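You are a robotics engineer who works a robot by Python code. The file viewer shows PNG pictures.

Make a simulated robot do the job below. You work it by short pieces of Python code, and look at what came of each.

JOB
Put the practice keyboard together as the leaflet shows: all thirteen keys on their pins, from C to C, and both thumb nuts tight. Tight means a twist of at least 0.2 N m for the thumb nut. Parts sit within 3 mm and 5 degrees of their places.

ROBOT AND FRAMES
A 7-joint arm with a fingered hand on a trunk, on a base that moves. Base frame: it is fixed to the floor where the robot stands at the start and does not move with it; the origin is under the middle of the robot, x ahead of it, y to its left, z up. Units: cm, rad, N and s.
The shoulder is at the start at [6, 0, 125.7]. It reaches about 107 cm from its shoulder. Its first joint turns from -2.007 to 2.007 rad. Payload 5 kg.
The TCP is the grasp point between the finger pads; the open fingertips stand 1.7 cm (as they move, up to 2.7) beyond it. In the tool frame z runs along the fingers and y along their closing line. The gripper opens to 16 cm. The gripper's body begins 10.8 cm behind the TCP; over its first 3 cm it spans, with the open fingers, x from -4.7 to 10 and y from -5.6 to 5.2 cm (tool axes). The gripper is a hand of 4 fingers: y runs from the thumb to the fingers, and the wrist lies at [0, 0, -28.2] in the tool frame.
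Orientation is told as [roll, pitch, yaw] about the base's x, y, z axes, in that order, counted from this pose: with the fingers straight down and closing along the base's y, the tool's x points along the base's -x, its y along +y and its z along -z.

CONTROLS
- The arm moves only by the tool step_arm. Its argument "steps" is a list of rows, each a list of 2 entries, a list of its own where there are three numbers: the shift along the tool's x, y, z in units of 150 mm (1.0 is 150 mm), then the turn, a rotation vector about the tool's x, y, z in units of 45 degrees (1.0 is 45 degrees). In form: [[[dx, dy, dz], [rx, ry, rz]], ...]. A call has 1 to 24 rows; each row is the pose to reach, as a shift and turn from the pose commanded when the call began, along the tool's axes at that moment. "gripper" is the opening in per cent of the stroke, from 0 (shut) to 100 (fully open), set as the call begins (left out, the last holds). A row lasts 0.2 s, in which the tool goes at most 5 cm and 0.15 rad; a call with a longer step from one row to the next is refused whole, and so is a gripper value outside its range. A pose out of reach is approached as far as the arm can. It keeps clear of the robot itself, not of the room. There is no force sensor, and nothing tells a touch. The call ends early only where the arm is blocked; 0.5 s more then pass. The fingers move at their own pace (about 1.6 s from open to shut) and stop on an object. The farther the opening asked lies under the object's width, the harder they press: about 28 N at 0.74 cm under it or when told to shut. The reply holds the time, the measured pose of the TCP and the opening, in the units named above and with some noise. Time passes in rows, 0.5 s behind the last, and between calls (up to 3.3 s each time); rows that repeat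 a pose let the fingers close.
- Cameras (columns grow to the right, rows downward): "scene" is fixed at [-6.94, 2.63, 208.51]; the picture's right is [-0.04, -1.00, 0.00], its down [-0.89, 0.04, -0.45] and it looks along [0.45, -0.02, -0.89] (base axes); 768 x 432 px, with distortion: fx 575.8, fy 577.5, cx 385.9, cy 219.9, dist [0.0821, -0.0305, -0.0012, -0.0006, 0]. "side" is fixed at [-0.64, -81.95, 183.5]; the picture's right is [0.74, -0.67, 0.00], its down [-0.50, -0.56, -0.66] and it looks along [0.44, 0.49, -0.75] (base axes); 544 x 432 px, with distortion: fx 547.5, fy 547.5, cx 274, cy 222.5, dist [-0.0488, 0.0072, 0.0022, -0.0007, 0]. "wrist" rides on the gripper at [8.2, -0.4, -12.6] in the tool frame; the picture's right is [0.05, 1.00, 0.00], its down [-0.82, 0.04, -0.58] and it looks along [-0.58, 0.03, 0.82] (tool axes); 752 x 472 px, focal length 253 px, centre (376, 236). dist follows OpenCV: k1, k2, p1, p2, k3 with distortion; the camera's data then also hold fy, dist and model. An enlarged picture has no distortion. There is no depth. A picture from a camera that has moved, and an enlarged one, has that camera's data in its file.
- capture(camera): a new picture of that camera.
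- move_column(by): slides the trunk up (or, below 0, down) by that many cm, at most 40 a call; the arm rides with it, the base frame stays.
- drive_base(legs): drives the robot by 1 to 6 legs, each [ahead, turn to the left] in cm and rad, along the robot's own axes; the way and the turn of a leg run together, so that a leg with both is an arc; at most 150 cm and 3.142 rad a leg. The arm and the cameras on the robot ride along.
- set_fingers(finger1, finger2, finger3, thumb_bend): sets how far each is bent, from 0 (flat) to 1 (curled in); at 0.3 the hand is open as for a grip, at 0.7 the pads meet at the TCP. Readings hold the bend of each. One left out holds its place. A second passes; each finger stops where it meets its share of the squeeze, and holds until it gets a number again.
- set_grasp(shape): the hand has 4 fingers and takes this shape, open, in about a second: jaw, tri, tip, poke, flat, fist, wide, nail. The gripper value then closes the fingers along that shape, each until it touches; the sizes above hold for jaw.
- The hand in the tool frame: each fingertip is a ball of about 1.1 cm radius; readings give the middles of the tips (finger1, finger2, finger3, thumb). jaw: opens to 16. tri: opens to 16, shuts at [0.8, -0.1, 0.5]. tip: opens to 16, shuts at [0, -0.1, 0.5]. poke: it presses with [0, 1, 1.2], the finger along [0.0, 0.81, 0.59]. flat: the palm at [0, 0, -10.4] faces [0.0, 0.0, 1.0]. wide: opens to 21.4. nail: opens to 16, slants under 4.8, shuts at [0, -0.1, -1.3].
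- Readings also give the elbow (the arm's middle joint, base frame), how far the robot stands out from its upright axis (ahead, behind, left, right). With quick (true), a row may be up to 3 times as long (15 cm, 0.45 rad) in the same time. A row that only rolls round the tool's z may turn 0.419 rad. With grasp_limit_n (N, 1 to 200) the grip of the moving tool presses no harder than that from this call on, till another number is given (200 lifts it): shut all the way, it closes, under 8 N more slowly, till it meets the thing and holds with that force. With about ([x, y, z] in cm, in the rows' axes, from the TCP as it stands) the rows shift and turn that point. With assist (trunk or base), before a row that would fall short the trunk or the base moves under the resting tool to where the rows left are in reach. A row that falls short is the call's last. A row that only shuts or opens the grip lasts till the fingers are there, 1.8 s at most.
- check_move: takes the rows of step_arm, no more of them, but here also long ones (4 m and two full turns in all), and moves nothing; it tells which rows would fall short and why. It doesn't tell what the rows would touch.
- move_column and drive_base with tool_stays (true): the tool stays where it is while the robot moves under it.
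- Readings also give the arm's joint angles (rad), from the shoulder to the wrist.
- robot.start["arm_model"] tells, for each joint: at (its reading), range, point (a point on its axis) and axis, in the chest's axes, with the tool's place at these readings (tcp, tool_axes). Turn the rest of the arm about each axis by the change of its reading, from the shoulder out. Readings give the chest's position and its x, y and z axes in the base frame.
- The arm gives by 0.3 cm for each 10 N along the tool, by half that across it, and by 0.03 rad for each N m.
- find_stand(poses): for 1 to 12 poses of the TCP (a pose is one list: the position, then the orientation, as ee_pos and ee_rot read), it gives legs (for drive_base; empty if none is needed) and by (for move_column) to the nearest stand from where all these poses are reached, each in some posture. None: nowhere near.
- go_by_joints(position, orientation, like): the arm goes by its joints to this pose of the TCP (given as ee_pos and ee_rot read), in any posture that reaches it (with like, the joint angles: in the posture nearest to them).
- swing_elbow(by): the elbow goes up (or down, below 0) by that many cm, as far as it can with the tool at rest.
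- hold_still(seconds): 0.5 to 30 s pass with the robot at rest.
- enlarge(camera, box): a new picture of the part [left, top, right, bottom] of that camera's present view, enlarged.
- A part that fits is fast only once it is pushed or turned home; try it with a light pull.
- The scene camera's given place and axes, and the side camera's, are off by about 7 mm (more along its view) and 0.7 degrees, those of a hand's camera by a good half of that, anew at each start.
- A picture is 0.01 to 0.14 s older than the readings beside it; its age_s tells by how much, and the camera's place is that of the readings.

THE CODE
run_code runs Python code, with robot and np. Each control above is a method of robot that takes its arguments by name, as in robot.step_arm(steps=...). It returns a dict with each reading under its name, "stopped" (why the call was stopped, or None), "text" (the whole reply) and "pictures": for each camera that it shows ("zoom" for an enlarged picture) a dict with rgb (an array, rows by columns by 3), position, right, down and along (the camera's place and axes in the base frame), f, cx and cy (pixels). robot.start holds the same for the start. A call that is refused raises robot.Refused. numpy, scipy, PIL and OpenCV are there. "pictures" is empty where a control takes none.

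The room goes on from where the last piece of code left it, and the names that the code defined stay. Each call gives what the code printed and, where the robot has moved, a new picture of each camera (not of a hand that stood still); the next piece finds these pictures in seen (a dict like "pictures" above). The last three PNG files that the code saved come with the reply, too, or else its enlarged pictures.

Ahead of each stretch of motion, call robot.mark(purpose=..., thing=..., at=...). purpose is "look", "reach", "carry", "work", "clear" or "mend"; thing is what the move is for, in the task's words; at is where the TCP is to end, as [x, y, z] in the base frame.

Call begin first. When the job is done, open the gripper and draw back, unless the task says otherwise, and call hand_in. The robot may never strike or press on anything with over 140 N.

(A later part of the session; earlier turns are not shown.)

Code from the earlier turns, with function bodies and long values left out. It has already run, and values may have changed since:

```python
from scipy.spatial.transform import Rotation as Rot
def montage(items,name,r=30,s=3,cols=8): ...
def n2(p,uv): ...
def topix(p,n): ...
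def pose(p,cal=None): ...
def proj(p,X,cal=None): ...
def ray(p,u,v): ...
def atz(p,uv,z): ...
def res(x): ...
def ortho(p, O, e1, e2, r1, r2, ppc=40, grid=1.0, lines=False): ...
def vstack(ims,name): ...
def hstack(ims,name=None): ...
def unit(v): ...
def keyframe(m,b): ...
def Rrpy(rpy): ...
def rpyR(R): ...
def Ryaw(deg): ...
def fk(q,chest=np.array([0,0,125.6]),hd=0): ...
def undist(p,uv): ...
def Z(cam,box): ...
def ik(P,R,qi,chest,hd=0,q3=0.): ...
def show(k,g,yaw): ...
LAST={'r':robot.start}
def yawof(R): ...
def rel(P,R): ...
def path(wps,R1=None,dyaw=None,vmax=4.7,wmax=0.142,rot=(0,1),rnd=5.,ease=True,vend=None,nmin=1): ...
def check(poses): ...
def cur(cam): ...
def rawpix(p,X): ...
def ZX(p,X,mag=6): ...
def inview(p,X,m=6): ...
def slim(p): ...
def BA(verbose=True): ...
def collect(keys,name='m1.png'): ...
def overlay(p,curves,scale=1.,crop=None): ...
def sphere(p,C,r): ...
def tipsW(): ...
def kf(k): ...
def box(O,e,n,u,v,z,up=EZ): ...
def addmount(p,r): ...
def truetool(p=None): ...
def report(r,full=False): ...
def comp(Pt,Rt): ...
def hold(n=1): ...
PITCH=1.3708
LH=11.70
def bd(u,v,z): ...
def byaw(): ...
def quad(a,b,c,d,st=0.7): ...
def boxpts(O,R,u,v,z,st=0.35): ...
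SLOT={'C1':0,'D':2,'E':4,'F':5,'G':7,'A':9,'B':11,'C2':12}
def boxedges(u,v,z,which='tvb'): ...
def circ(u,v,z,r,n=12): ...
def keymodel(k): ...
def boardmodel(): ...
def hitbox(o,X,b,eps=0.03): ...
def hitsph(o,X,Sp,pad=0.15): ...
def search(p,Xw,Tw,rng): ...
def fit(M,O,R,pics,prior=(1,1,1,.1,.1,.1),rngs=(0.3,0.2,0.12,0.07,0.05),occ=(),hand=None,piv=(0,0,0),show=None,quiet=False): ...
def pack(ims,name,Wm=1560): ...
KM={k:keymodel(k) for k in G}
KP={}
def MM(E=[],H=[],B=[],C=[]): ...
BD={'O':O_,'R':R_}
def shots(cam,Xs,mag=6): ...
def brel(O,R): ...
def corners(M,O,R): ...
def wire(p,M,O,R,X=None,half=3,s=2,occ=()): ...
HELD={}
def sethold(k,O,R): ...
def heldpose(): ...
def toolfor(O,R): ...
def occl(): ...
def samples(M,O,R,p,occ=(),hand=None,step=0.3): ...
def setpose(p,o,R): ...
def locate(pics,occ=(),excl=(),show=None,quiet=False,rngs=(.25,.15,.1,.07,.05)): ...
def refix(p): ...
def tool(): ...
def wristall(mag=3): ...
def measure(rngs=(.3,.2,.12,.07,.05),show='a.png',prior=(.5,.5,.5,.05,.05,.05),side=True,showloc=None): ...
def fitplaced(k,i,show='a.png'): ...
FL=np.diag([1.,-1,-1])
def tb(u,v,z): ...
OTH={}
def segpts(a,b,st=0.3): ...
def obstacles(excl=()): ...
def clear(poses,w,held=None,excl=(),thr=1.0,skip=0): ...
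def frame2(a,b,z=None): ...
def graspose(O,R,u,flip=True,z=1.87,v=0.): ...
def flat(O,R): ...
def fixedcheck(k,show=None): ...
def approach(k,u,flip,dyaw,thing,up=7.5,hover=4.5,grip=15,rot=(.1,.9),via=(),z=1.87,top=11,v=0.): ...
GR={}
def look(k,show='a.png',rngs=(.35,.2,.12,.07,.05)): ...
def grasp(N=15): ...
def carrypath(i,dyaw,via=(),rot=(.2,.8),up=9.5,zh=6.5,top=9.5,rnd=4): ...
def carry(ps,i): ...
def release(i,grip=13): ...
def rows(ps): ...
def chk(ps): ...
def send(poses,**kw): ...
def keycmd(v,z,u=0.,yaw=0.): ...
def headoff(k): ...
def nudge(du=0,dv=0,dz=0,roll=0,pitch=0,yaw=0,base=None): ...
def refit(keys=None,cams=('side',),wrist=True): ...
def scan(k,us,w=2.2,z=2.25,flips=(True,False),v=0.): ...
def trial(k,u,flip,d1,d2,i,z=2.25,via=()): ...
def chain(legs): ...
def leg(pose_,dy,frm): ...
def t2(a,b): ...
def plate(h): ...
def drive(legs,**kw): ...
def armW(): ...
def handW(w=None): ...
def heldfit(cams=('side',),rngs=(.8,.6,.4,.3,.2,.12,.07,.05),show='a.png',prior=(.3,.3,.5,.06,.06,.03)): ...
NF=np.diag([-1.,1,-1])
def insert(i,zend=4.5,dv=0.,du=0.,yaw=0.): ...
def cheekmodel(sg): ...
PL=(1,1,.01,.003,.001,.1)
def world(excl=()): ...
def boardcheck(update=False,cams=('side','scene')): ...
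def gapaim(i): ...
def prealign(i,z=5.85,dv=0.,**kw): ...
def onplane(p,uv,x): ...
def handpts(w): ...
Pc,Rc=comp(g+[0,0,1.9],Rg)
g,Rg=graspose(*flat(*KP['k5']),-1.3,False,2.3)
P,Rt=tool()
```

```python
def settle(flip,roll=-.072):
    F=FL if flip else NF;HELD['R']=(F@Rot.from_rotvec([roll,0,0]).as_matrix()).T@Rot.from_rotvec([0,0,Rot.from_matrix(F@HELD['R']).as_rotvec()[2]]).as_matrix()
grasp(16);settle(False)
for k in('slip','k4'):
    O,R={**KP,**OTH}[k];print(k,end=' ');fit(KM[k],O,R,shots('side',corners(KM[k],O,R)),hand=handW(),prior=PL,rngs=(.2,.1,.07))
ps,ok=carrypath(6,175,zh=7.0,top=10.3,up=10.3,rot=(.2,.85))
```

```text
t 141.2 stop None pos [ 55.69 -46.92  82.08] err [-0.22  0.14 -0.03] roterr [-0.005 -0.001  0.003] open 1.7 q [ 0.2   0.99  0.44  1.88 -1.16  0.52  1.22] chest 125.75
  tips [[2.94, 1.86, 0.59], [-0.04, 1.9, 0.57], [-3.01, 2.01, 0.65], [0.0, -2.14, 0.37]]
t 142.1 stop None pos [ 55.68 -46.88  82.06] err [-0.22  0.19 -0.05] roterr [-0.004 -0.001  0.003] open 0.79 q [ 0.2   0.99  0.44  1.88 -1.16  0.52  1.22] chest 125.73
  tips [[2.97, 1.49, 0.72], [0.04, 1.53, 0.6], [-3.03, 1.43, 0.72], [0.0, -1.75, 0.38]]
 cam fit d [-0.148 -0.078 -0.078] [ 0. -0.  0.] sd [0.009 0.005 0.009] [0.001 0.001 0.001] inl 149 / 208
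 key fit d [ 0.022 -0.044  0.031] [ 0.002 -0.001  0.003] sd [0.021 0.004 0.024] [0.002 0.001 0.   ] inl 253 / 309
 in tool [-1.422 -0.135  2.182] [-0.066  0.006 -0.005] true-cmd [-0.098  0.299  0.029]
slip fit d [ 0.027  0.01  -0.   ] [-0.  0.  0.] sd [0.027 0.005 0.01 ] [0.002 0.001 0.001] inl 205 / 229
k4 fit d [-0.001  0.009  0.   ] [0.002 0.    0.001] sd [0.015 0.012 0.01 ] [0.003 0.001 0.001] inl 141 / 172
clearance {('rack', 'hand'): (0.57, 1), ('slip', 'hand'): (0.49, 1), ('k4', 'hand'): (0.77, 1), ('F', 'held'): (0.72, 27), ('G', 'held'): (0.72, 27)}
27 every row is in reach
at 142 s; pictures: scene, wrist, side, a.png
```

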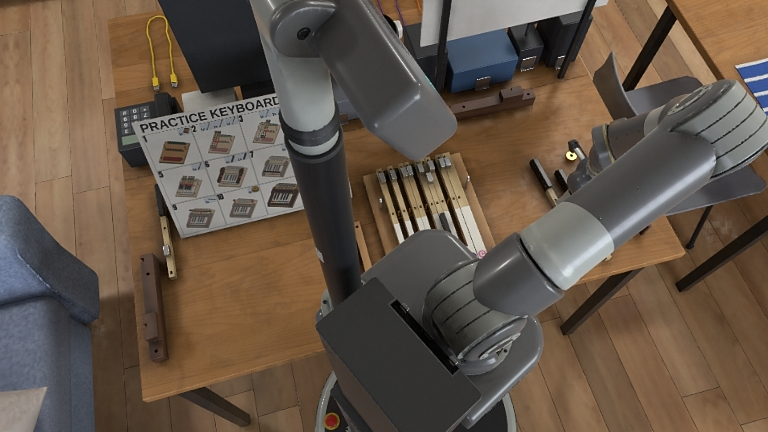

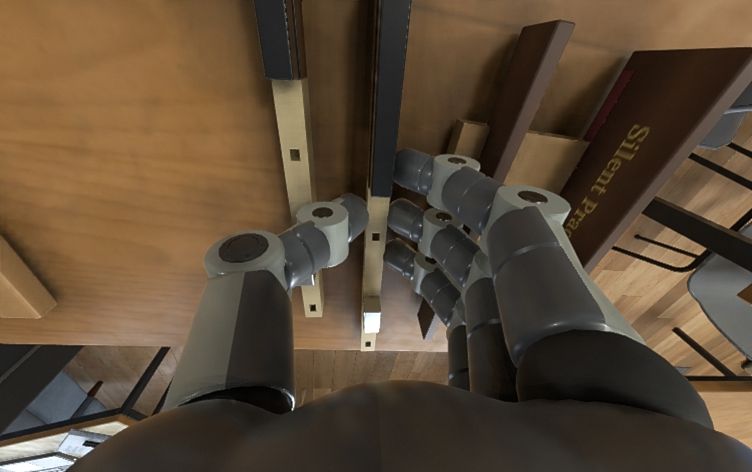

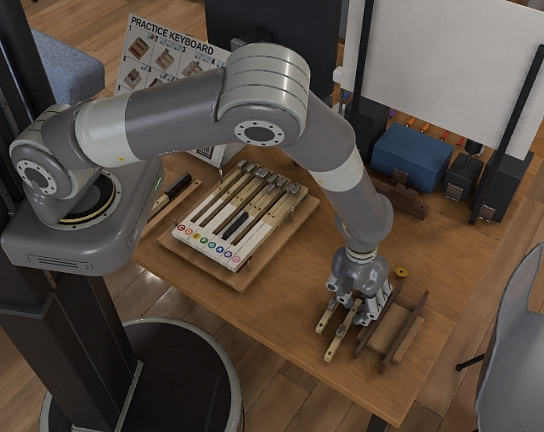

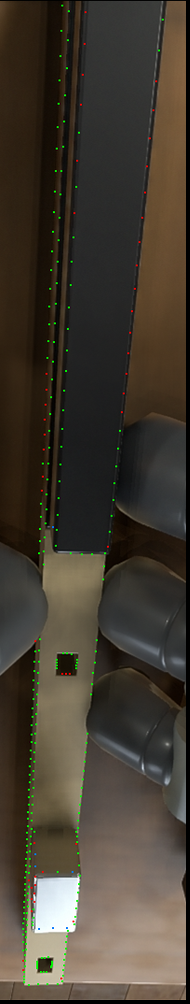

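```python
refit(['F','G','k3','A','B'],cams=('side','scene'),wrist=False)
carry(ps,6);O,R=measure(rngs=(.4,.3,.2,.12,.07,.05));dv,yw=gapaim(6)
```

```text
F [0.01 0.03 3.01] [-0.    -0.002 -0.006] head 0.12
G [-0.01  0.02  3.02] [-0.003 -0.002 -0.005] head 0.09
k3 [-0.09  0.    3.02] [ 0.002 -0.002 -0.002] head 0.04
A [-0.01  0.04  3.01] [ 0.001 -0.002 -0.006] head 0.13
B [-0.03  0.03  3.02] [ 0.002 -0.003 -0.004] head 0.09
t 143.2 stop None pos [ 55.67 -45.54  91.72] err [-0.19  0.03 -0.08] roterr [-0.002  0.001 -0.004] open 0.8 q [ 0.3   0.78  0.58  1.99 -1.03  0.65  1.02] chest 125.72
  tips [[3.01, 1.46, 0.61], [0.03, 1.46, 0.58], [-3.03, 1.43, 0.72], [-0.05, -1.62, 0.4]]
t 148.3 stop None pos [55.01 -9.89 88.94] err [ 0.12  0.09 -0.15] roterr [-0.005  0.006 -0.005] open 0.8 q [-0.06  0.93  0.91  2.32 -1.54  0.75 -0.87] chest 125.72
  tips [[3.01, 1.49, 0.63], [0.03, 1.46, 0.58], [-3.03, 1.43, 0.72], [-0.05, -1.62, 0.4]]
 cam fit d [ 0.129  0.007 -0.101] [ 0.001  0.    -0.   ] sd [0.006 0.003 0.004] [0.    0.001 0.   ] inl 719 / 895
 key fit d [-0.034  0.016  0.063] [-0.018  0.011  0.001] sd [0.009 0.002 0.008] [0.002 0.001 0.   ] inl 473 / 567
 key mid [-0.061 -8.199  7.002] back [11.637 -8.248  6.789] rot [-0.022  0.018 -0.004] | in tool [-1.368 -0.146  2.117]
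 board side fit d [-0.029 -0.018 -0.   ] [ 0. -0.  0.] sd [0.018 0.017 0.001] [0.    0.    0.001] inl 61 / 112
neighbours [[0.1, 0.03, -0.04], [0.08, 0.02, -0.04]] aim 0.024 -0.004
at 148 s; pictures: scene, wrist, side, a.png
```

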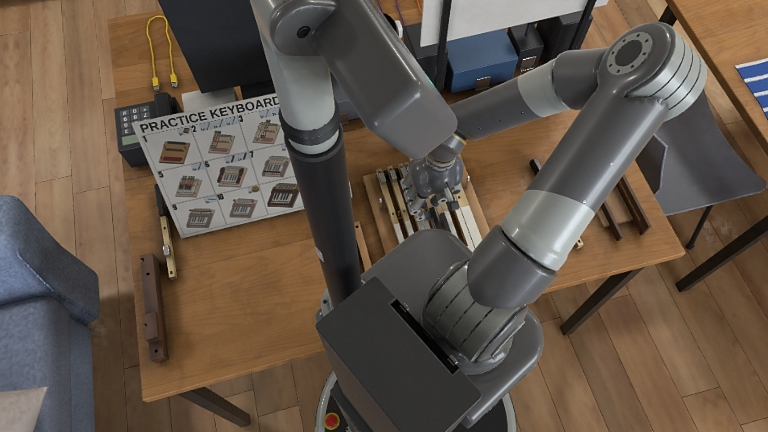

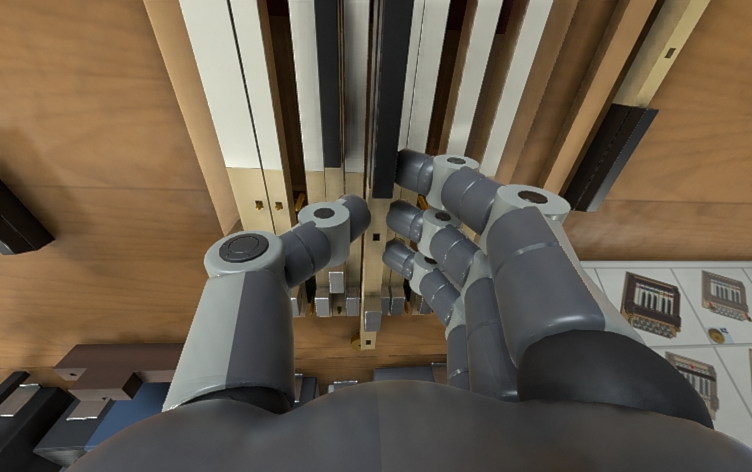

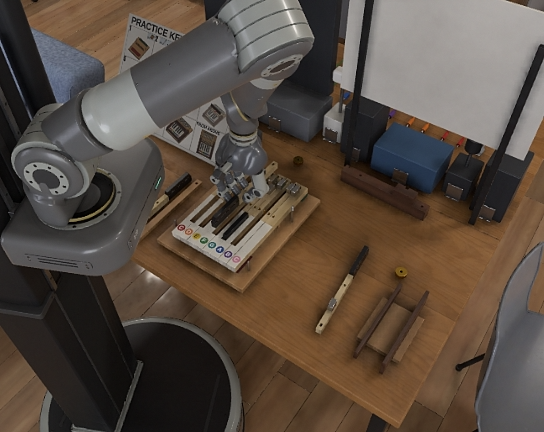

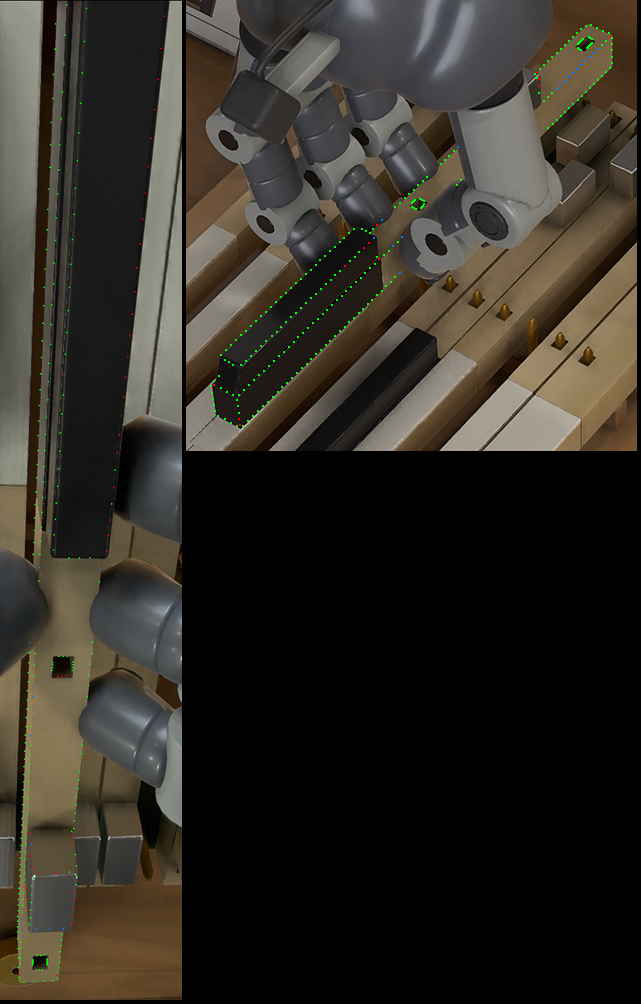

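```python
def keycmd(v,z,u=0.,yaw=0.,pitch=0.): return comp(*toolfor(bd(u,v,z),BD['R']@Rot.from_rotvec([0,pitch,yaw]).as_matrix()))
def insert(i,zend=4.5,dv=0.,du=0.,yaw=0.,pitch=0.):
    O,R=heldpose();z0=brel(O,R)[0][2];zs=([max((z0+5.85)/2,min(z0,6.6)),6.1,5.8] if z0>6.1 else [])+[5.65]+list(np.linspace(5.35,zend,3))
    ps=[keycmd(-PITCH*i+dv,z,du,yaw,pitch if z<5.3 else 0) for z in zs];clear(ps,1.26,excl=['pins',HELD['k']],thr=.5);send(ps)
    O,R=measure();t,w_=brel(O,R);b=BD['R'].T@(O+R@[LH,0,0]-BD['O']);fr=t[2]+w_[1]*(17 if HELD['k'] in SLOT else 12)
    ok=t[2]<4.95 and b[2]<5.05 and abs(t[1]+PITCH*i)<.08 and abs(b[1]+PITCH*i)<.09 and fr<4.74;print('front z',round(fr,2),'front v',round(t[1]+PITCH*i-12*w_[2],2),'ON PINS' if ok else 'CHECK');return ok
if insert(6,zend=4.72,dv=dv,yaw=yw,du=0.02,pitch=-0.008):
    release(6)
```

```text
clearance {('G', 'hand'): (-0.11, 7), ('F', 'hand'): (0.2, 7), ('k3', 'hand'): (0.44, 7)}
t 149.9 stop None pos [55.02 -9.97 86.75] err [ 0.09  0.05 -0.03] roterr [-0.006  0.     0.003] open 0.83 q [-0.05  0.98  0.86  2.32 -1.64  0.69 -0.8 ] chest 125.73
  tips [[2.98, 1.51, 0.62], [0.03, 1.46, 0.58], [-3.03, 1.43, 0.72], [-0.04, -1.57, 0.29]]
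 cam fit d [ 0.17   0.023 -0.066] [-0.002  0.     0.001] sd [0.006 0.002 0.004] [0.    0.001 0.   ] inl 638 / 825
 key fit d [ 0.023  0.049 -0.004] [-0.02   0.004 -0.002] sd [0.011 0.003 0.011] [0.002 0.001 0.   ] inl 390 / 488
 key mid [-0.028 -8.231  4.812] back [11.671 -8.227  4.921] rot [-0.019 -0.009  0.   ] | in tool [-1.383 -0.132  2.122]
 board side fit d [-0.028 -0.015 -0.   ] [ 0. -0.  0.] sd [0.018 0.018 0.001] [0.    0.    0.001] inl 54 / 103
front z 4.7 front v -0.01 ON PINS
t 151.3 stop None pos [54.87 -9.83 86.8 ] err [-0.06  0.19  0.02] roterr [-0.003  0.002  0.002] open 2.3 q [-0.05  0.98  0.86  2.32 -1.64  0.69 -0.8 ] chest 125.71
  tips [[2.93, 1.94, 0.51], [0.03, 2.09, 0.55], [-3.01, 2.1, 0.69], [0.03, -2.16, 0.29]]
fit d [-0.115 -0.021  0.075] [-0.029 -0.     0.002] sd [0.012 0.003 0.012] [0.004 0.001 0.   ] inl 300 / 374
placed k5 [-0.115 -0.073  3.055] [-0.03  -0.     0.002]
at 151 s; pictures: scene, wrist, side, a.png, c.png
```

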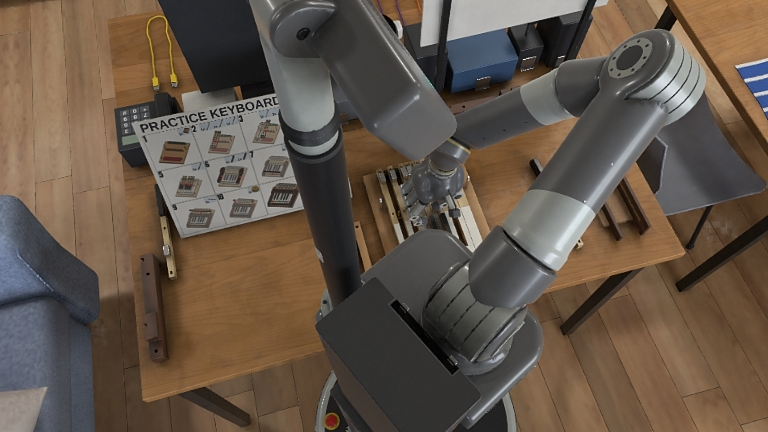

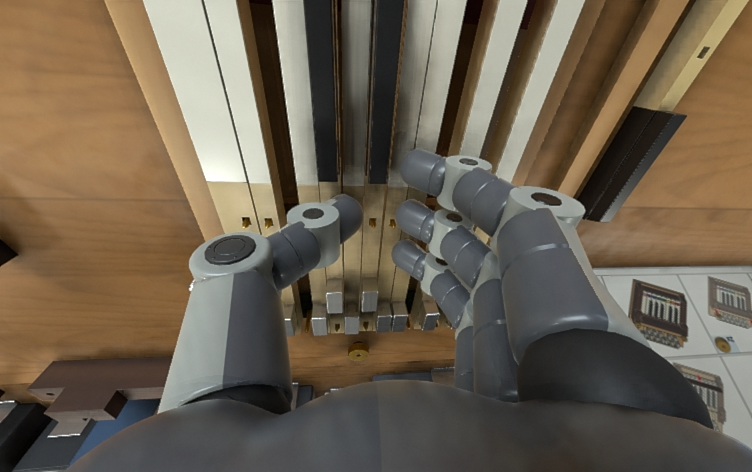

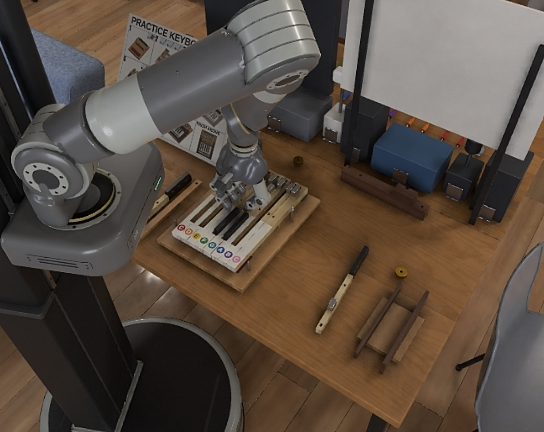

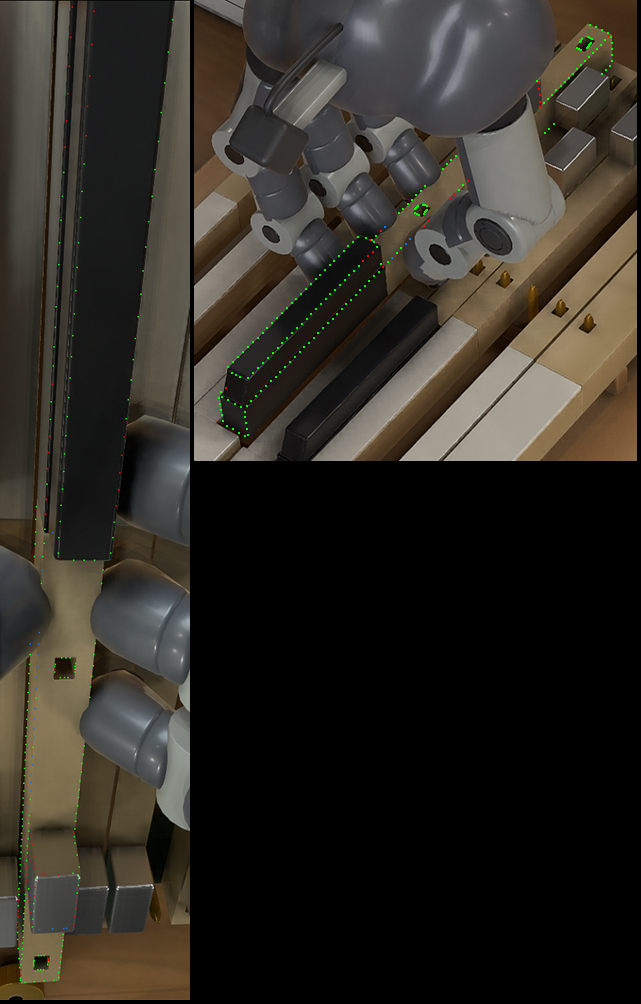

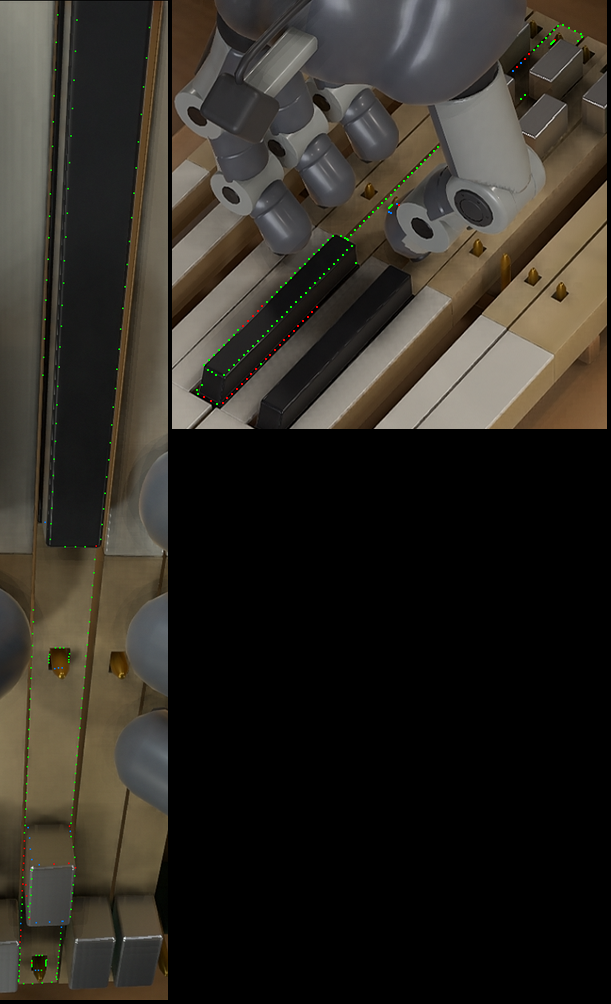

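```python
import inspect
from PIL import Image
Image.fromarray(cur('scene')['rgb']).resize((1536,864)).save('s1.png');Image.fromarray(cur('side')['rgb']).resize((1088,864)).save('s2.png')
for k in KP: fixedcheck(k)
```

```text
k1 fixed cams fit d [-0.001  0.006 -0.   ] [-0.001 -0.     0.   ] sd [0.011 0.007 0.01 ] [0.003 0.001 0.001] inl 309 / 365
k2 fixed cams fit d [0.015 0.009 0.   ] [0.003 0.    0.002] sd [0.016 0.012 0.01 ] [0.004 0.001 0.001] inl 196 / 441
k4 fixed cams fit d [0.002 0.009 0.   ] [ 0.004 -0.     0.002] sd [0.011 0.005 0.01 ] [0.003 0.001 0.   ] inl 338 / 365
at 151 s; pictures: s1.png, s2.png
```

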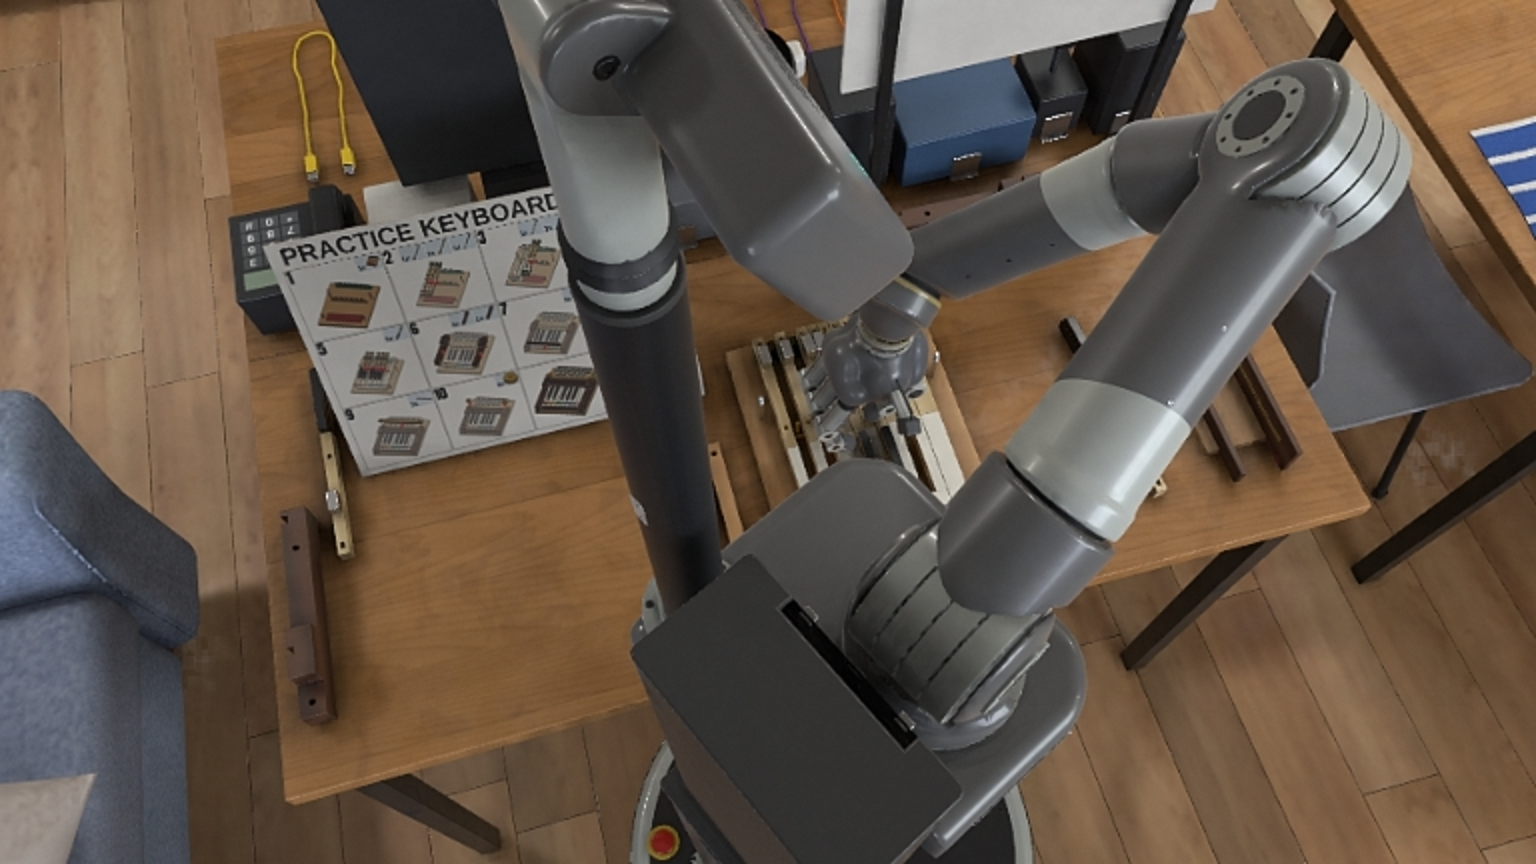

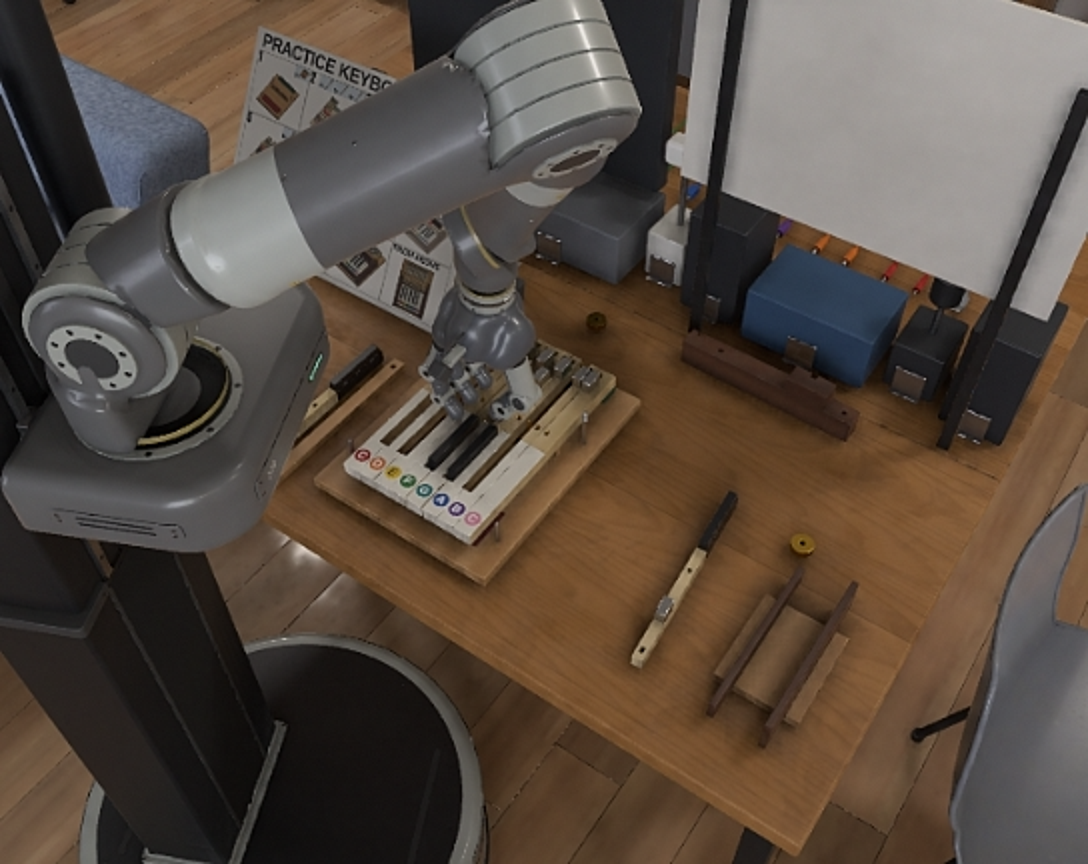

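```python
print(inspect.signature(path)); print(GR)
scan('k4',[0.8,1.2,1.6,2.0],w=2.3,z=2.3,flips=(True,))
print({k:(np.round(v[0],2),round(yawof(v[1]),1)) for k,v in KP.items()})
print(KM['k4']['B'],KM['k4']['C'])
print(LAST['r']['text'])
```

```text
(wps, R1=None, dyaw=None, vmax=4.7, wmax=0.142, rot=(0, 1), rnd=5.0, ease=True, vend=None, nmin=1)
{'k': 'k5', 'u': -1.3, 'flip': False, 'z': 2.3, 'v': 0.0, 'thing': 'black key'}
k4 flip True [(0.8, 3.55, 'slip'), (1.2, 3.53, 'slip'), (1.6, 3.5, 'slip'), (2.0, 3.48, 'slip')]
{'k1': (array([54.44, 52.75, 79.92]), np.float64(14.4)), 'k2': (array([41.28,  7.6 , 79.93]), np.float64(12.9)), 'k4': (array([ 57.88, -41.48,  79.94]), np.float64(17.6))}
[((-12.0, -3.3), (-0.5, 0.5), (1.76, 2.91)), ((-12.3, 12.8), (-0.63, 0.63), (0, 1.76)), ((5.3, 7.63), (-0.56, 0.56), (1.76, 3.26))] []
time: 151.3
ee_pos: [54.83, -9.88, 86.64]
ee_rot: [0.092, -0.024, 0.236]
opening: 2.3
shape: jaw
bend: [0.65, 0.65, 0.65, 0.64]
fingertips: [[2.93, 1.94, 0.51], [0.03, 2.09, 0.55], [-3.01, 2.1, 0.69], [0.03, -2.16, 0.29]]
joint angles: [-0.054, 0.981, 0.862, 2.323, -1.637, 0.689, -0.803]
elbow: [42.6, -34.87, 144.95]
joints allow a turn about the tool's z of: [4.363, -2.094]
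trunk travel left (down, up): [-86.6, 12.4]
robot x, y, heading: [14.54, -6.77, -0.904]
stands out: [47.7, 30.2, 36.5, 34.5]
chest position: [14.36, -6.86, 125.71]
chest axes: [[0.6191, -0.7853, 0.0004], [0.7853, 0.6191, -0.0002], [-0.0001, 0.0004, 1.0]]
at 151 s; pictures: none, as the robot has not moved
```

```python
approach('k4',1.2,True,5,'black key',z=2.3,grip=14,up=7.5,top=11)
```

```text
clearance {('k5', 'hand'): (0.72, 1), ('pins', 'hand'): (0.77, 1), ('E', 'hand'): (0.93, 1), ('k3', 'hand'): (0.4, 1)}
11 every row is in reach
t 153.9 stop None pos [ 56.79 -41.72  86.63] err [ 0.08  0.04 -0.09] roterr [-0.006  0.001 -0.002] open 2.24 q [ 0.46  1.08  0.84  1.91 -1.36  0.92 -1.98] chest 125.76
  tips [[3.0, 2.11, 0.61], [-0.03, 2.2, 0.63], [-2.93, 2.19, 0.67], [-0.04, -2.4, 0.44]]
 cam fit d [ 0.139 -0.036 -0.029] [-0.     0.001  0.001] sd [0.01  0.011 0.008] [0.    0.001 0.   ] inl 213 / 625
 key fit d [ 0.066 -0.033 -0.001] [ 0.001 -0.001  0.   ] sd [0.011 0.004 0.017] [0.002 0.002 0.   ] inl 242 / 350
 true-cmd [-0.065  0.041 -0.06 ] [-0.005  0.001 -0.002]
at 154 s; pictures: scene, wrist, side, a.png
```

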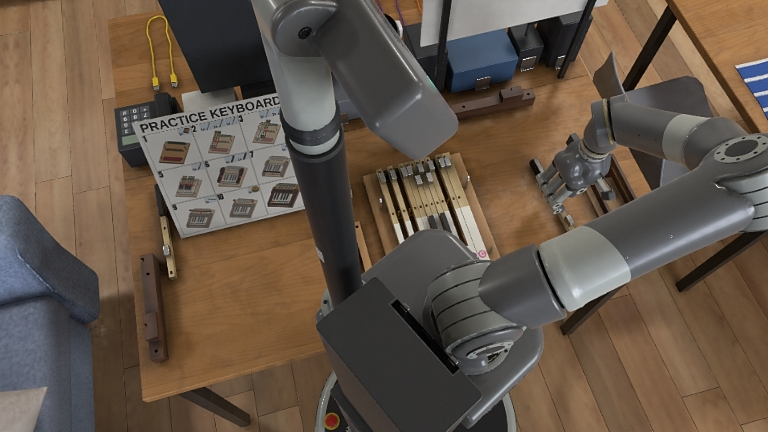

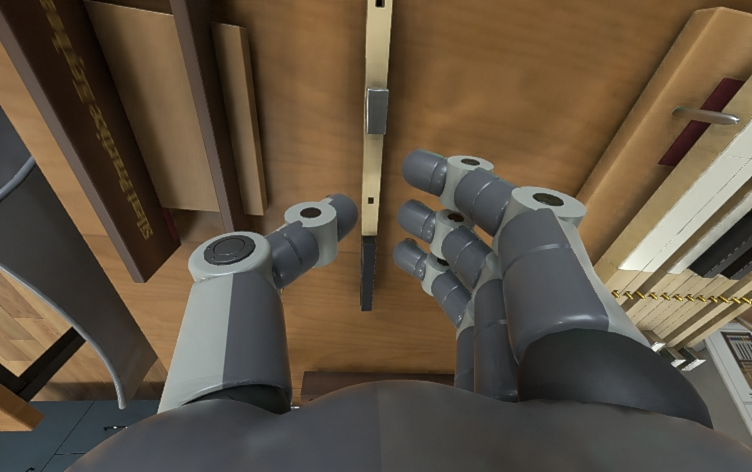

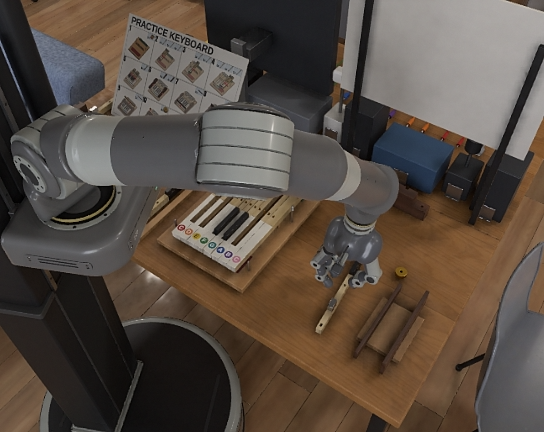

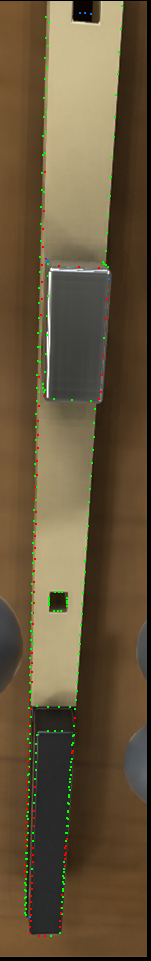

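```python
grasp(15);settle(True)
ps,ok=carrypath(10,-185,zh=7.0,top=10.3,up=10.3);print(ok)
```

```text
t 154.8 stop None pos [ 56.64 -41.84  82.12] err [-0.06 -0.06 -0.16] roterr [-0.001  0.001 -0.005] open 2.24 q [ 0.42  1.16  0.78  1.86 -1.4   0.86 -1.94] chest 125.75
  tips [[3.0, 2.11, 0.61], [-0.03, 2.2, 0.63], [-2.93, 2.19, 0.67], [-0.04, -2.4, 0.44]]
t 156.2 stop None pos [ 56.64 -41.84  82.14] err [-0.06 -0.05 -0.13] roterr [-0.002 -0.    -0.004] open 0.88 q [ 0.42  1.16  0.78  1.87 -1.4   0.86 -1.94] chest 125.75
  tips [[3.01, 1.33, 0.64], [0.03, 1.39, 0.62], [-2.96, 1.27, 0.73], [-0.02, -1.69, 0.43]]
 cam fit d [-0.011 -0.07  -0.043] [-0.002  0.     0.002] sd [0.01  0.009 0.006] [0.    0.001 0.   ] inl 240 / 362
 key fit d [-0.038 -0.066  0.003] [-0.036 -0.002 -0.013] sd [0.017 0.005 0.021] [0.003 0.002 0.   ] inl 178 / 319
 in tool [-1.244 -0.164  2.27 ] [-0.033 -0.003 -0.01 ] true-cmd [-0.068  0.017 -0.09 ]
clearance {('B', 'held'): (0.72, 28), ('A', 'held'): (0.72, 28)}
28 every row is in reach
True
at 156 s; pictures: scene, wrist, side, a.png
```

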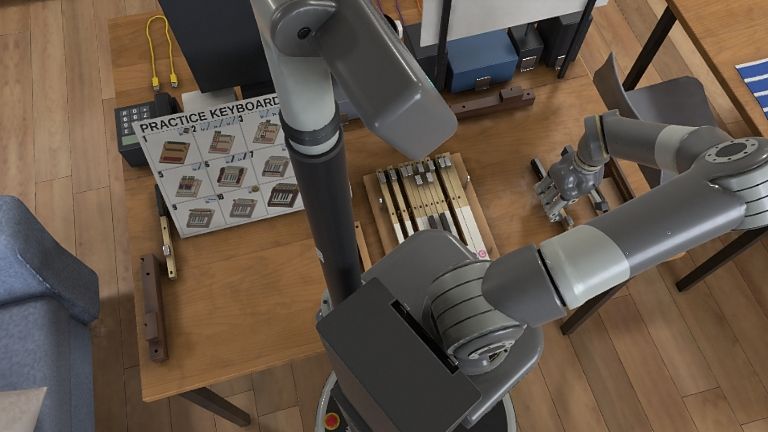

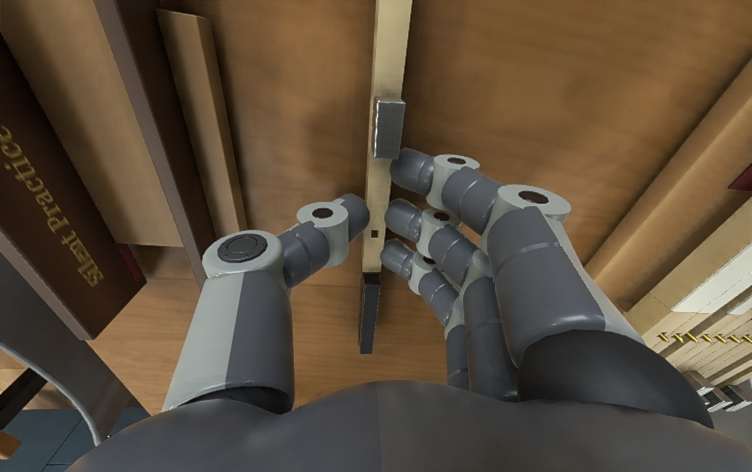

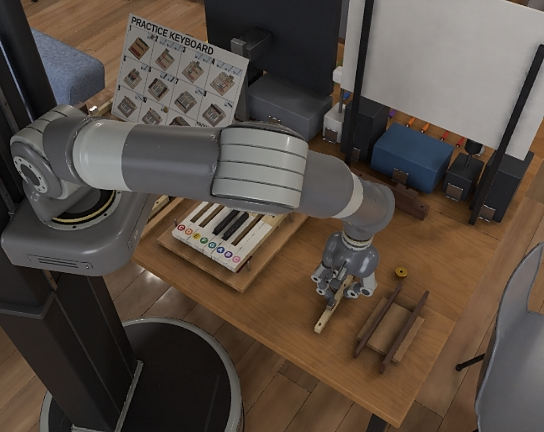

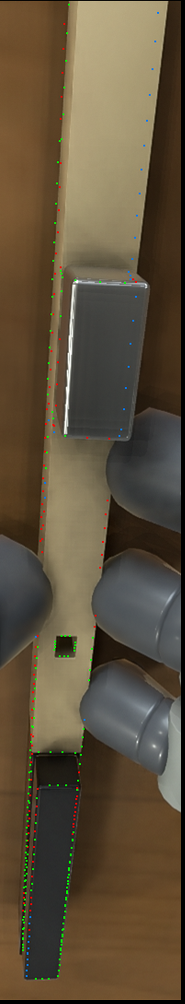

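```python
carry(ps,10);O,R=measure(rngs=(.4,.3,.2,.12,.07,.05));dv,yw=gapaim(10)
```

```text
t 157.6 stop None pos [ 56.56 -40.79  91.4 ] err [-0.21  0.06 -0.09] roterr [-0.005 -0.003  0.002] open 0.87 q [ 0.5   0.97  0.9   1.97 -1.27  0.93 -1.78] chest 125.74
  tips [[3.01, 1.33, 0.64], [0.03, 1.39, 0.62], [-2.96, 1.27, 0.73], [-0.02, -1.69, 0.43]]
t 162.8 stop None pos [ 58.62 -14.64  89.08] err [-0.1   0.04 -0.11] roterr [-0.004 -0.002 -0.001] open 0.87 q [-0.53  0.69  0.37  2.25 -1.08  0.43  2.07] chest 125.81
  tips [[3.01, 1.33, 0.64], [0.03, 1.39, 0.62], [-2.96, 1.27, 0.73], [-0.02, -1.69, 0.43]]
 cam fit d [-0.068  0.053  0.047] [-0.     0.     0.002] sd [0.004 0.003 0.004] [0. 0. 0.] inl 845 / 1209
 key fit d [-0.053  0.033 -0.009] [ 0.016 -0.002 -0.006] sd [0.007 0.002 0.009] [0.002 0.001 0.   ] inl 406 / 480
 key mid [ -0.066 -13.644   6.833] back [ 11.633 -13.749   6.861] rot [ 0.013 -0.003 -0.009] | in tool [-1.293 -0.227  2.275]
 board side fit d [-0.029 -0.005 -0.   ] [ 0.    -0.     0.001] sd [0.016 0.015 0.001] [0.    0.    0.001] inl 106 / 143
neighbours [[0.11, 0.04, -0.03], [0.08, 0.03, -0.02]] aim 0.025 -0.004
at 163 s; pictures: scene, wrist, side, a.png
```

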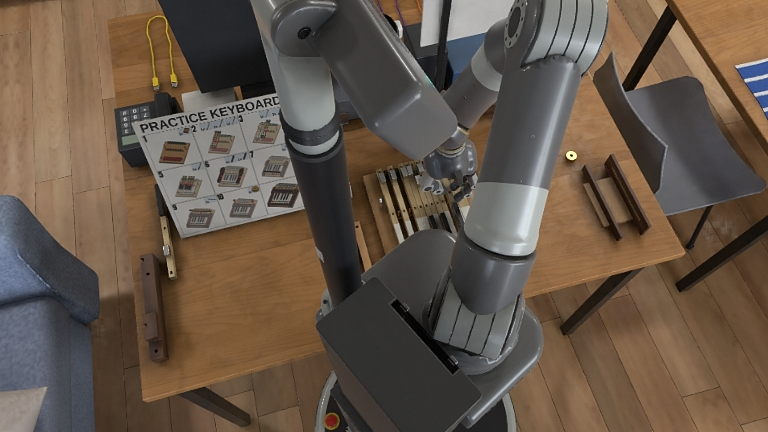

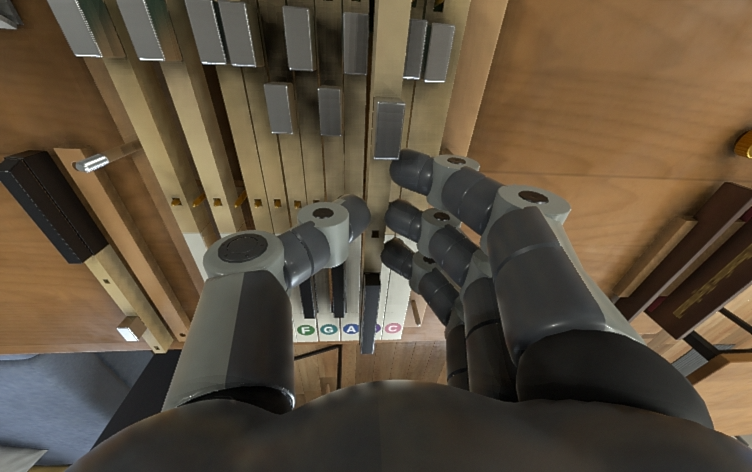

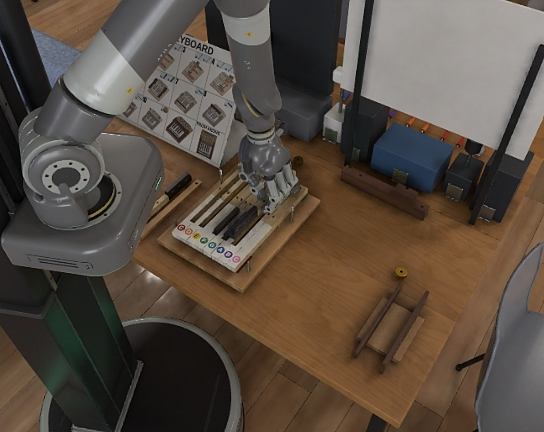

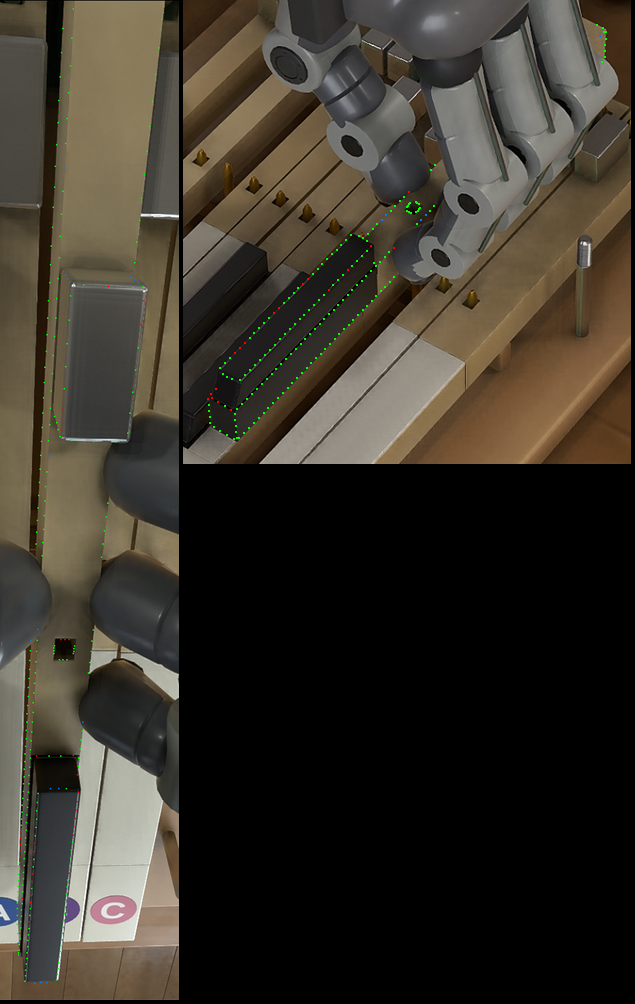

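```python
O,R=prealign(10,dv=dv,yaw=yw,u=0.02)
```

```text
t 163.6 stop None pos [ 58.84 -14.57  87.98] err [ 0.03  0.09 -0.22] roterr [-0.001  0.     0.004] open 0.77 q [-0.56  0.71  0.35  2.24 -1.13  0.42  2.13] chest 125.84
  tips [[3.01, 1.33, 0.64], [0.03, 1.39, 0.62], [-2.96, 1.27, 0.73], [-0.02, -1.69, 0.43]]
 cam fit d [-0.007  0.017 -0.166] [-0.002  0.002  0.002] sd [0.004 0.002 0.004] [0. 0. 0.] inl 829 / 1197
 key fit d [-0.002 -0.    -0.035] [-0.015 -0.003  0.002] sd [0.007 0.002 0.009] [0.002 0.001 0.   ] inl 397 / 474
 key mid [  0.098 -13.649   5.918] back [ 11.798 -13.626   5.954] rot [-0.012 -0.003  0.002] | in tool [-1.291 -0.202  2.312]
 board side fit d [-0.031 -0.008 -0.   ] [ 0.    -0.     0.001] sd [0.016 0.015 0.001] [0.    0.    0.001] inl 96 / 141
at 164 s; pictures: scene, wrist, side, a.png
```

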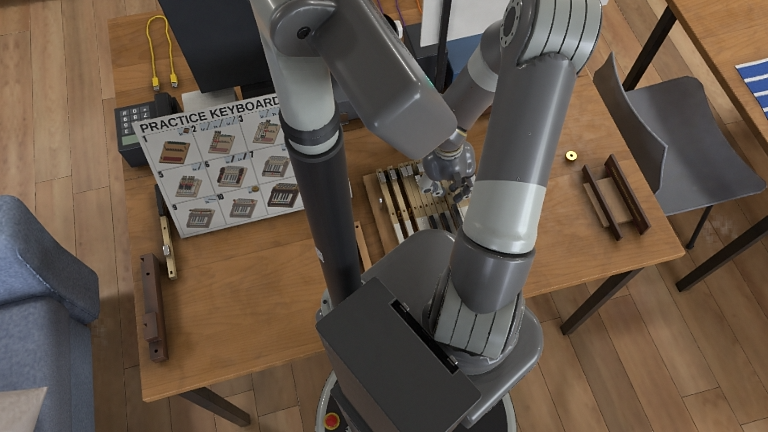

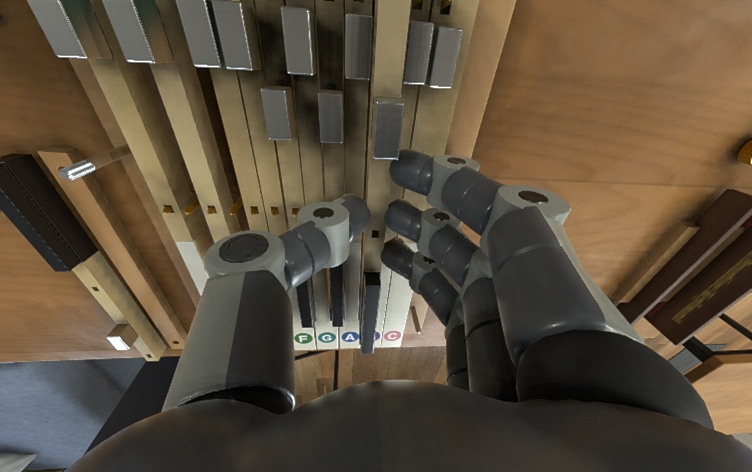

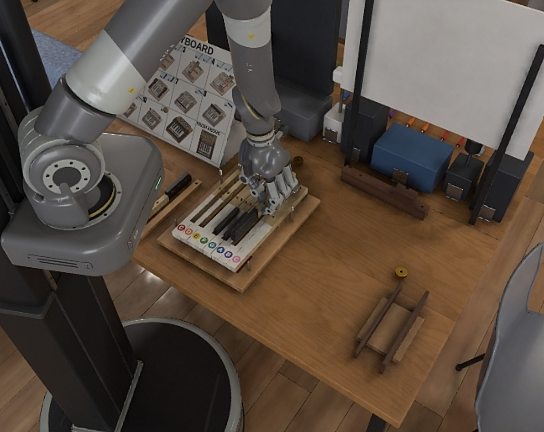

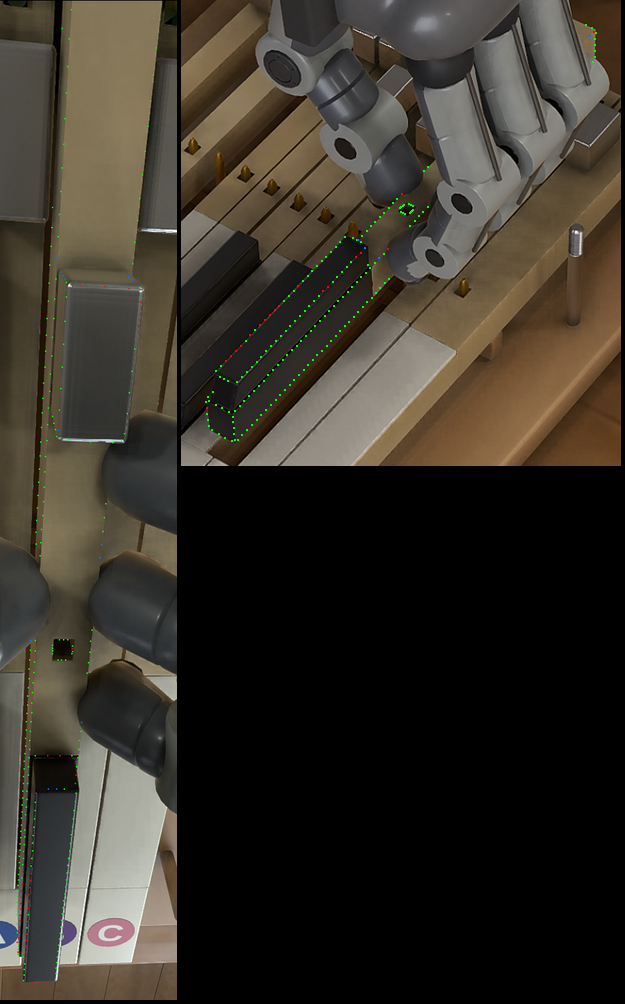

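```python
ok=insert(10,4.72,dv=0.01,du=0.02,yaw=-0.003,pitch=-0.008)
```

```text
clearance {('A', 'hand'): (0.16, 4), ('B', 'hand'): (0.44, 4)}
t 164.7 stop None pos [ 58.67 -14.82  86.92] err [-0.07 -0.05 -0.09] roterr [-0.004  0.004 -0.002] open 0.75 q [-0.57  0.74  0.33  2.23 -1.14  0.39  2.15] chest 125.85
  tips [[3.01, 1.33, 0.64], [0.03, 1.39, 0.62], [-2.96, 1.27, 0.73], [-0.02, -1.69, 0.43]]
 cam fit d [-0.114 -0.088 -0.027] [-0.     0.001  0.   ] sd [0.004 0.003 0.004] [0. 0. 0.] inl 761 / 1127
 key fit d [-0.006 -0.007 -0.005] [-0.    -0.     0.004] sd [0.008 0.002 0.009] [0.002 0.002 0.   ] inl 386 / 447
 key mid [ -0.02  -13.723   4.709] back [ 11.68  -13.757   4.754] rot [-0.003 -0.004 -0.003] | in tool [-1.296 -0.195  2.317]
 board side fit d [-0.035 -0.006 -0.   ] [ 0.    -0.     0.001] sd [0.017 0.015 0.001] [0.    0.    0.001] inl 94 / 137
front z 4.66 front v 0.02 ON PINS
at 165 s; pictures: scene, wrist, side, a.png
```

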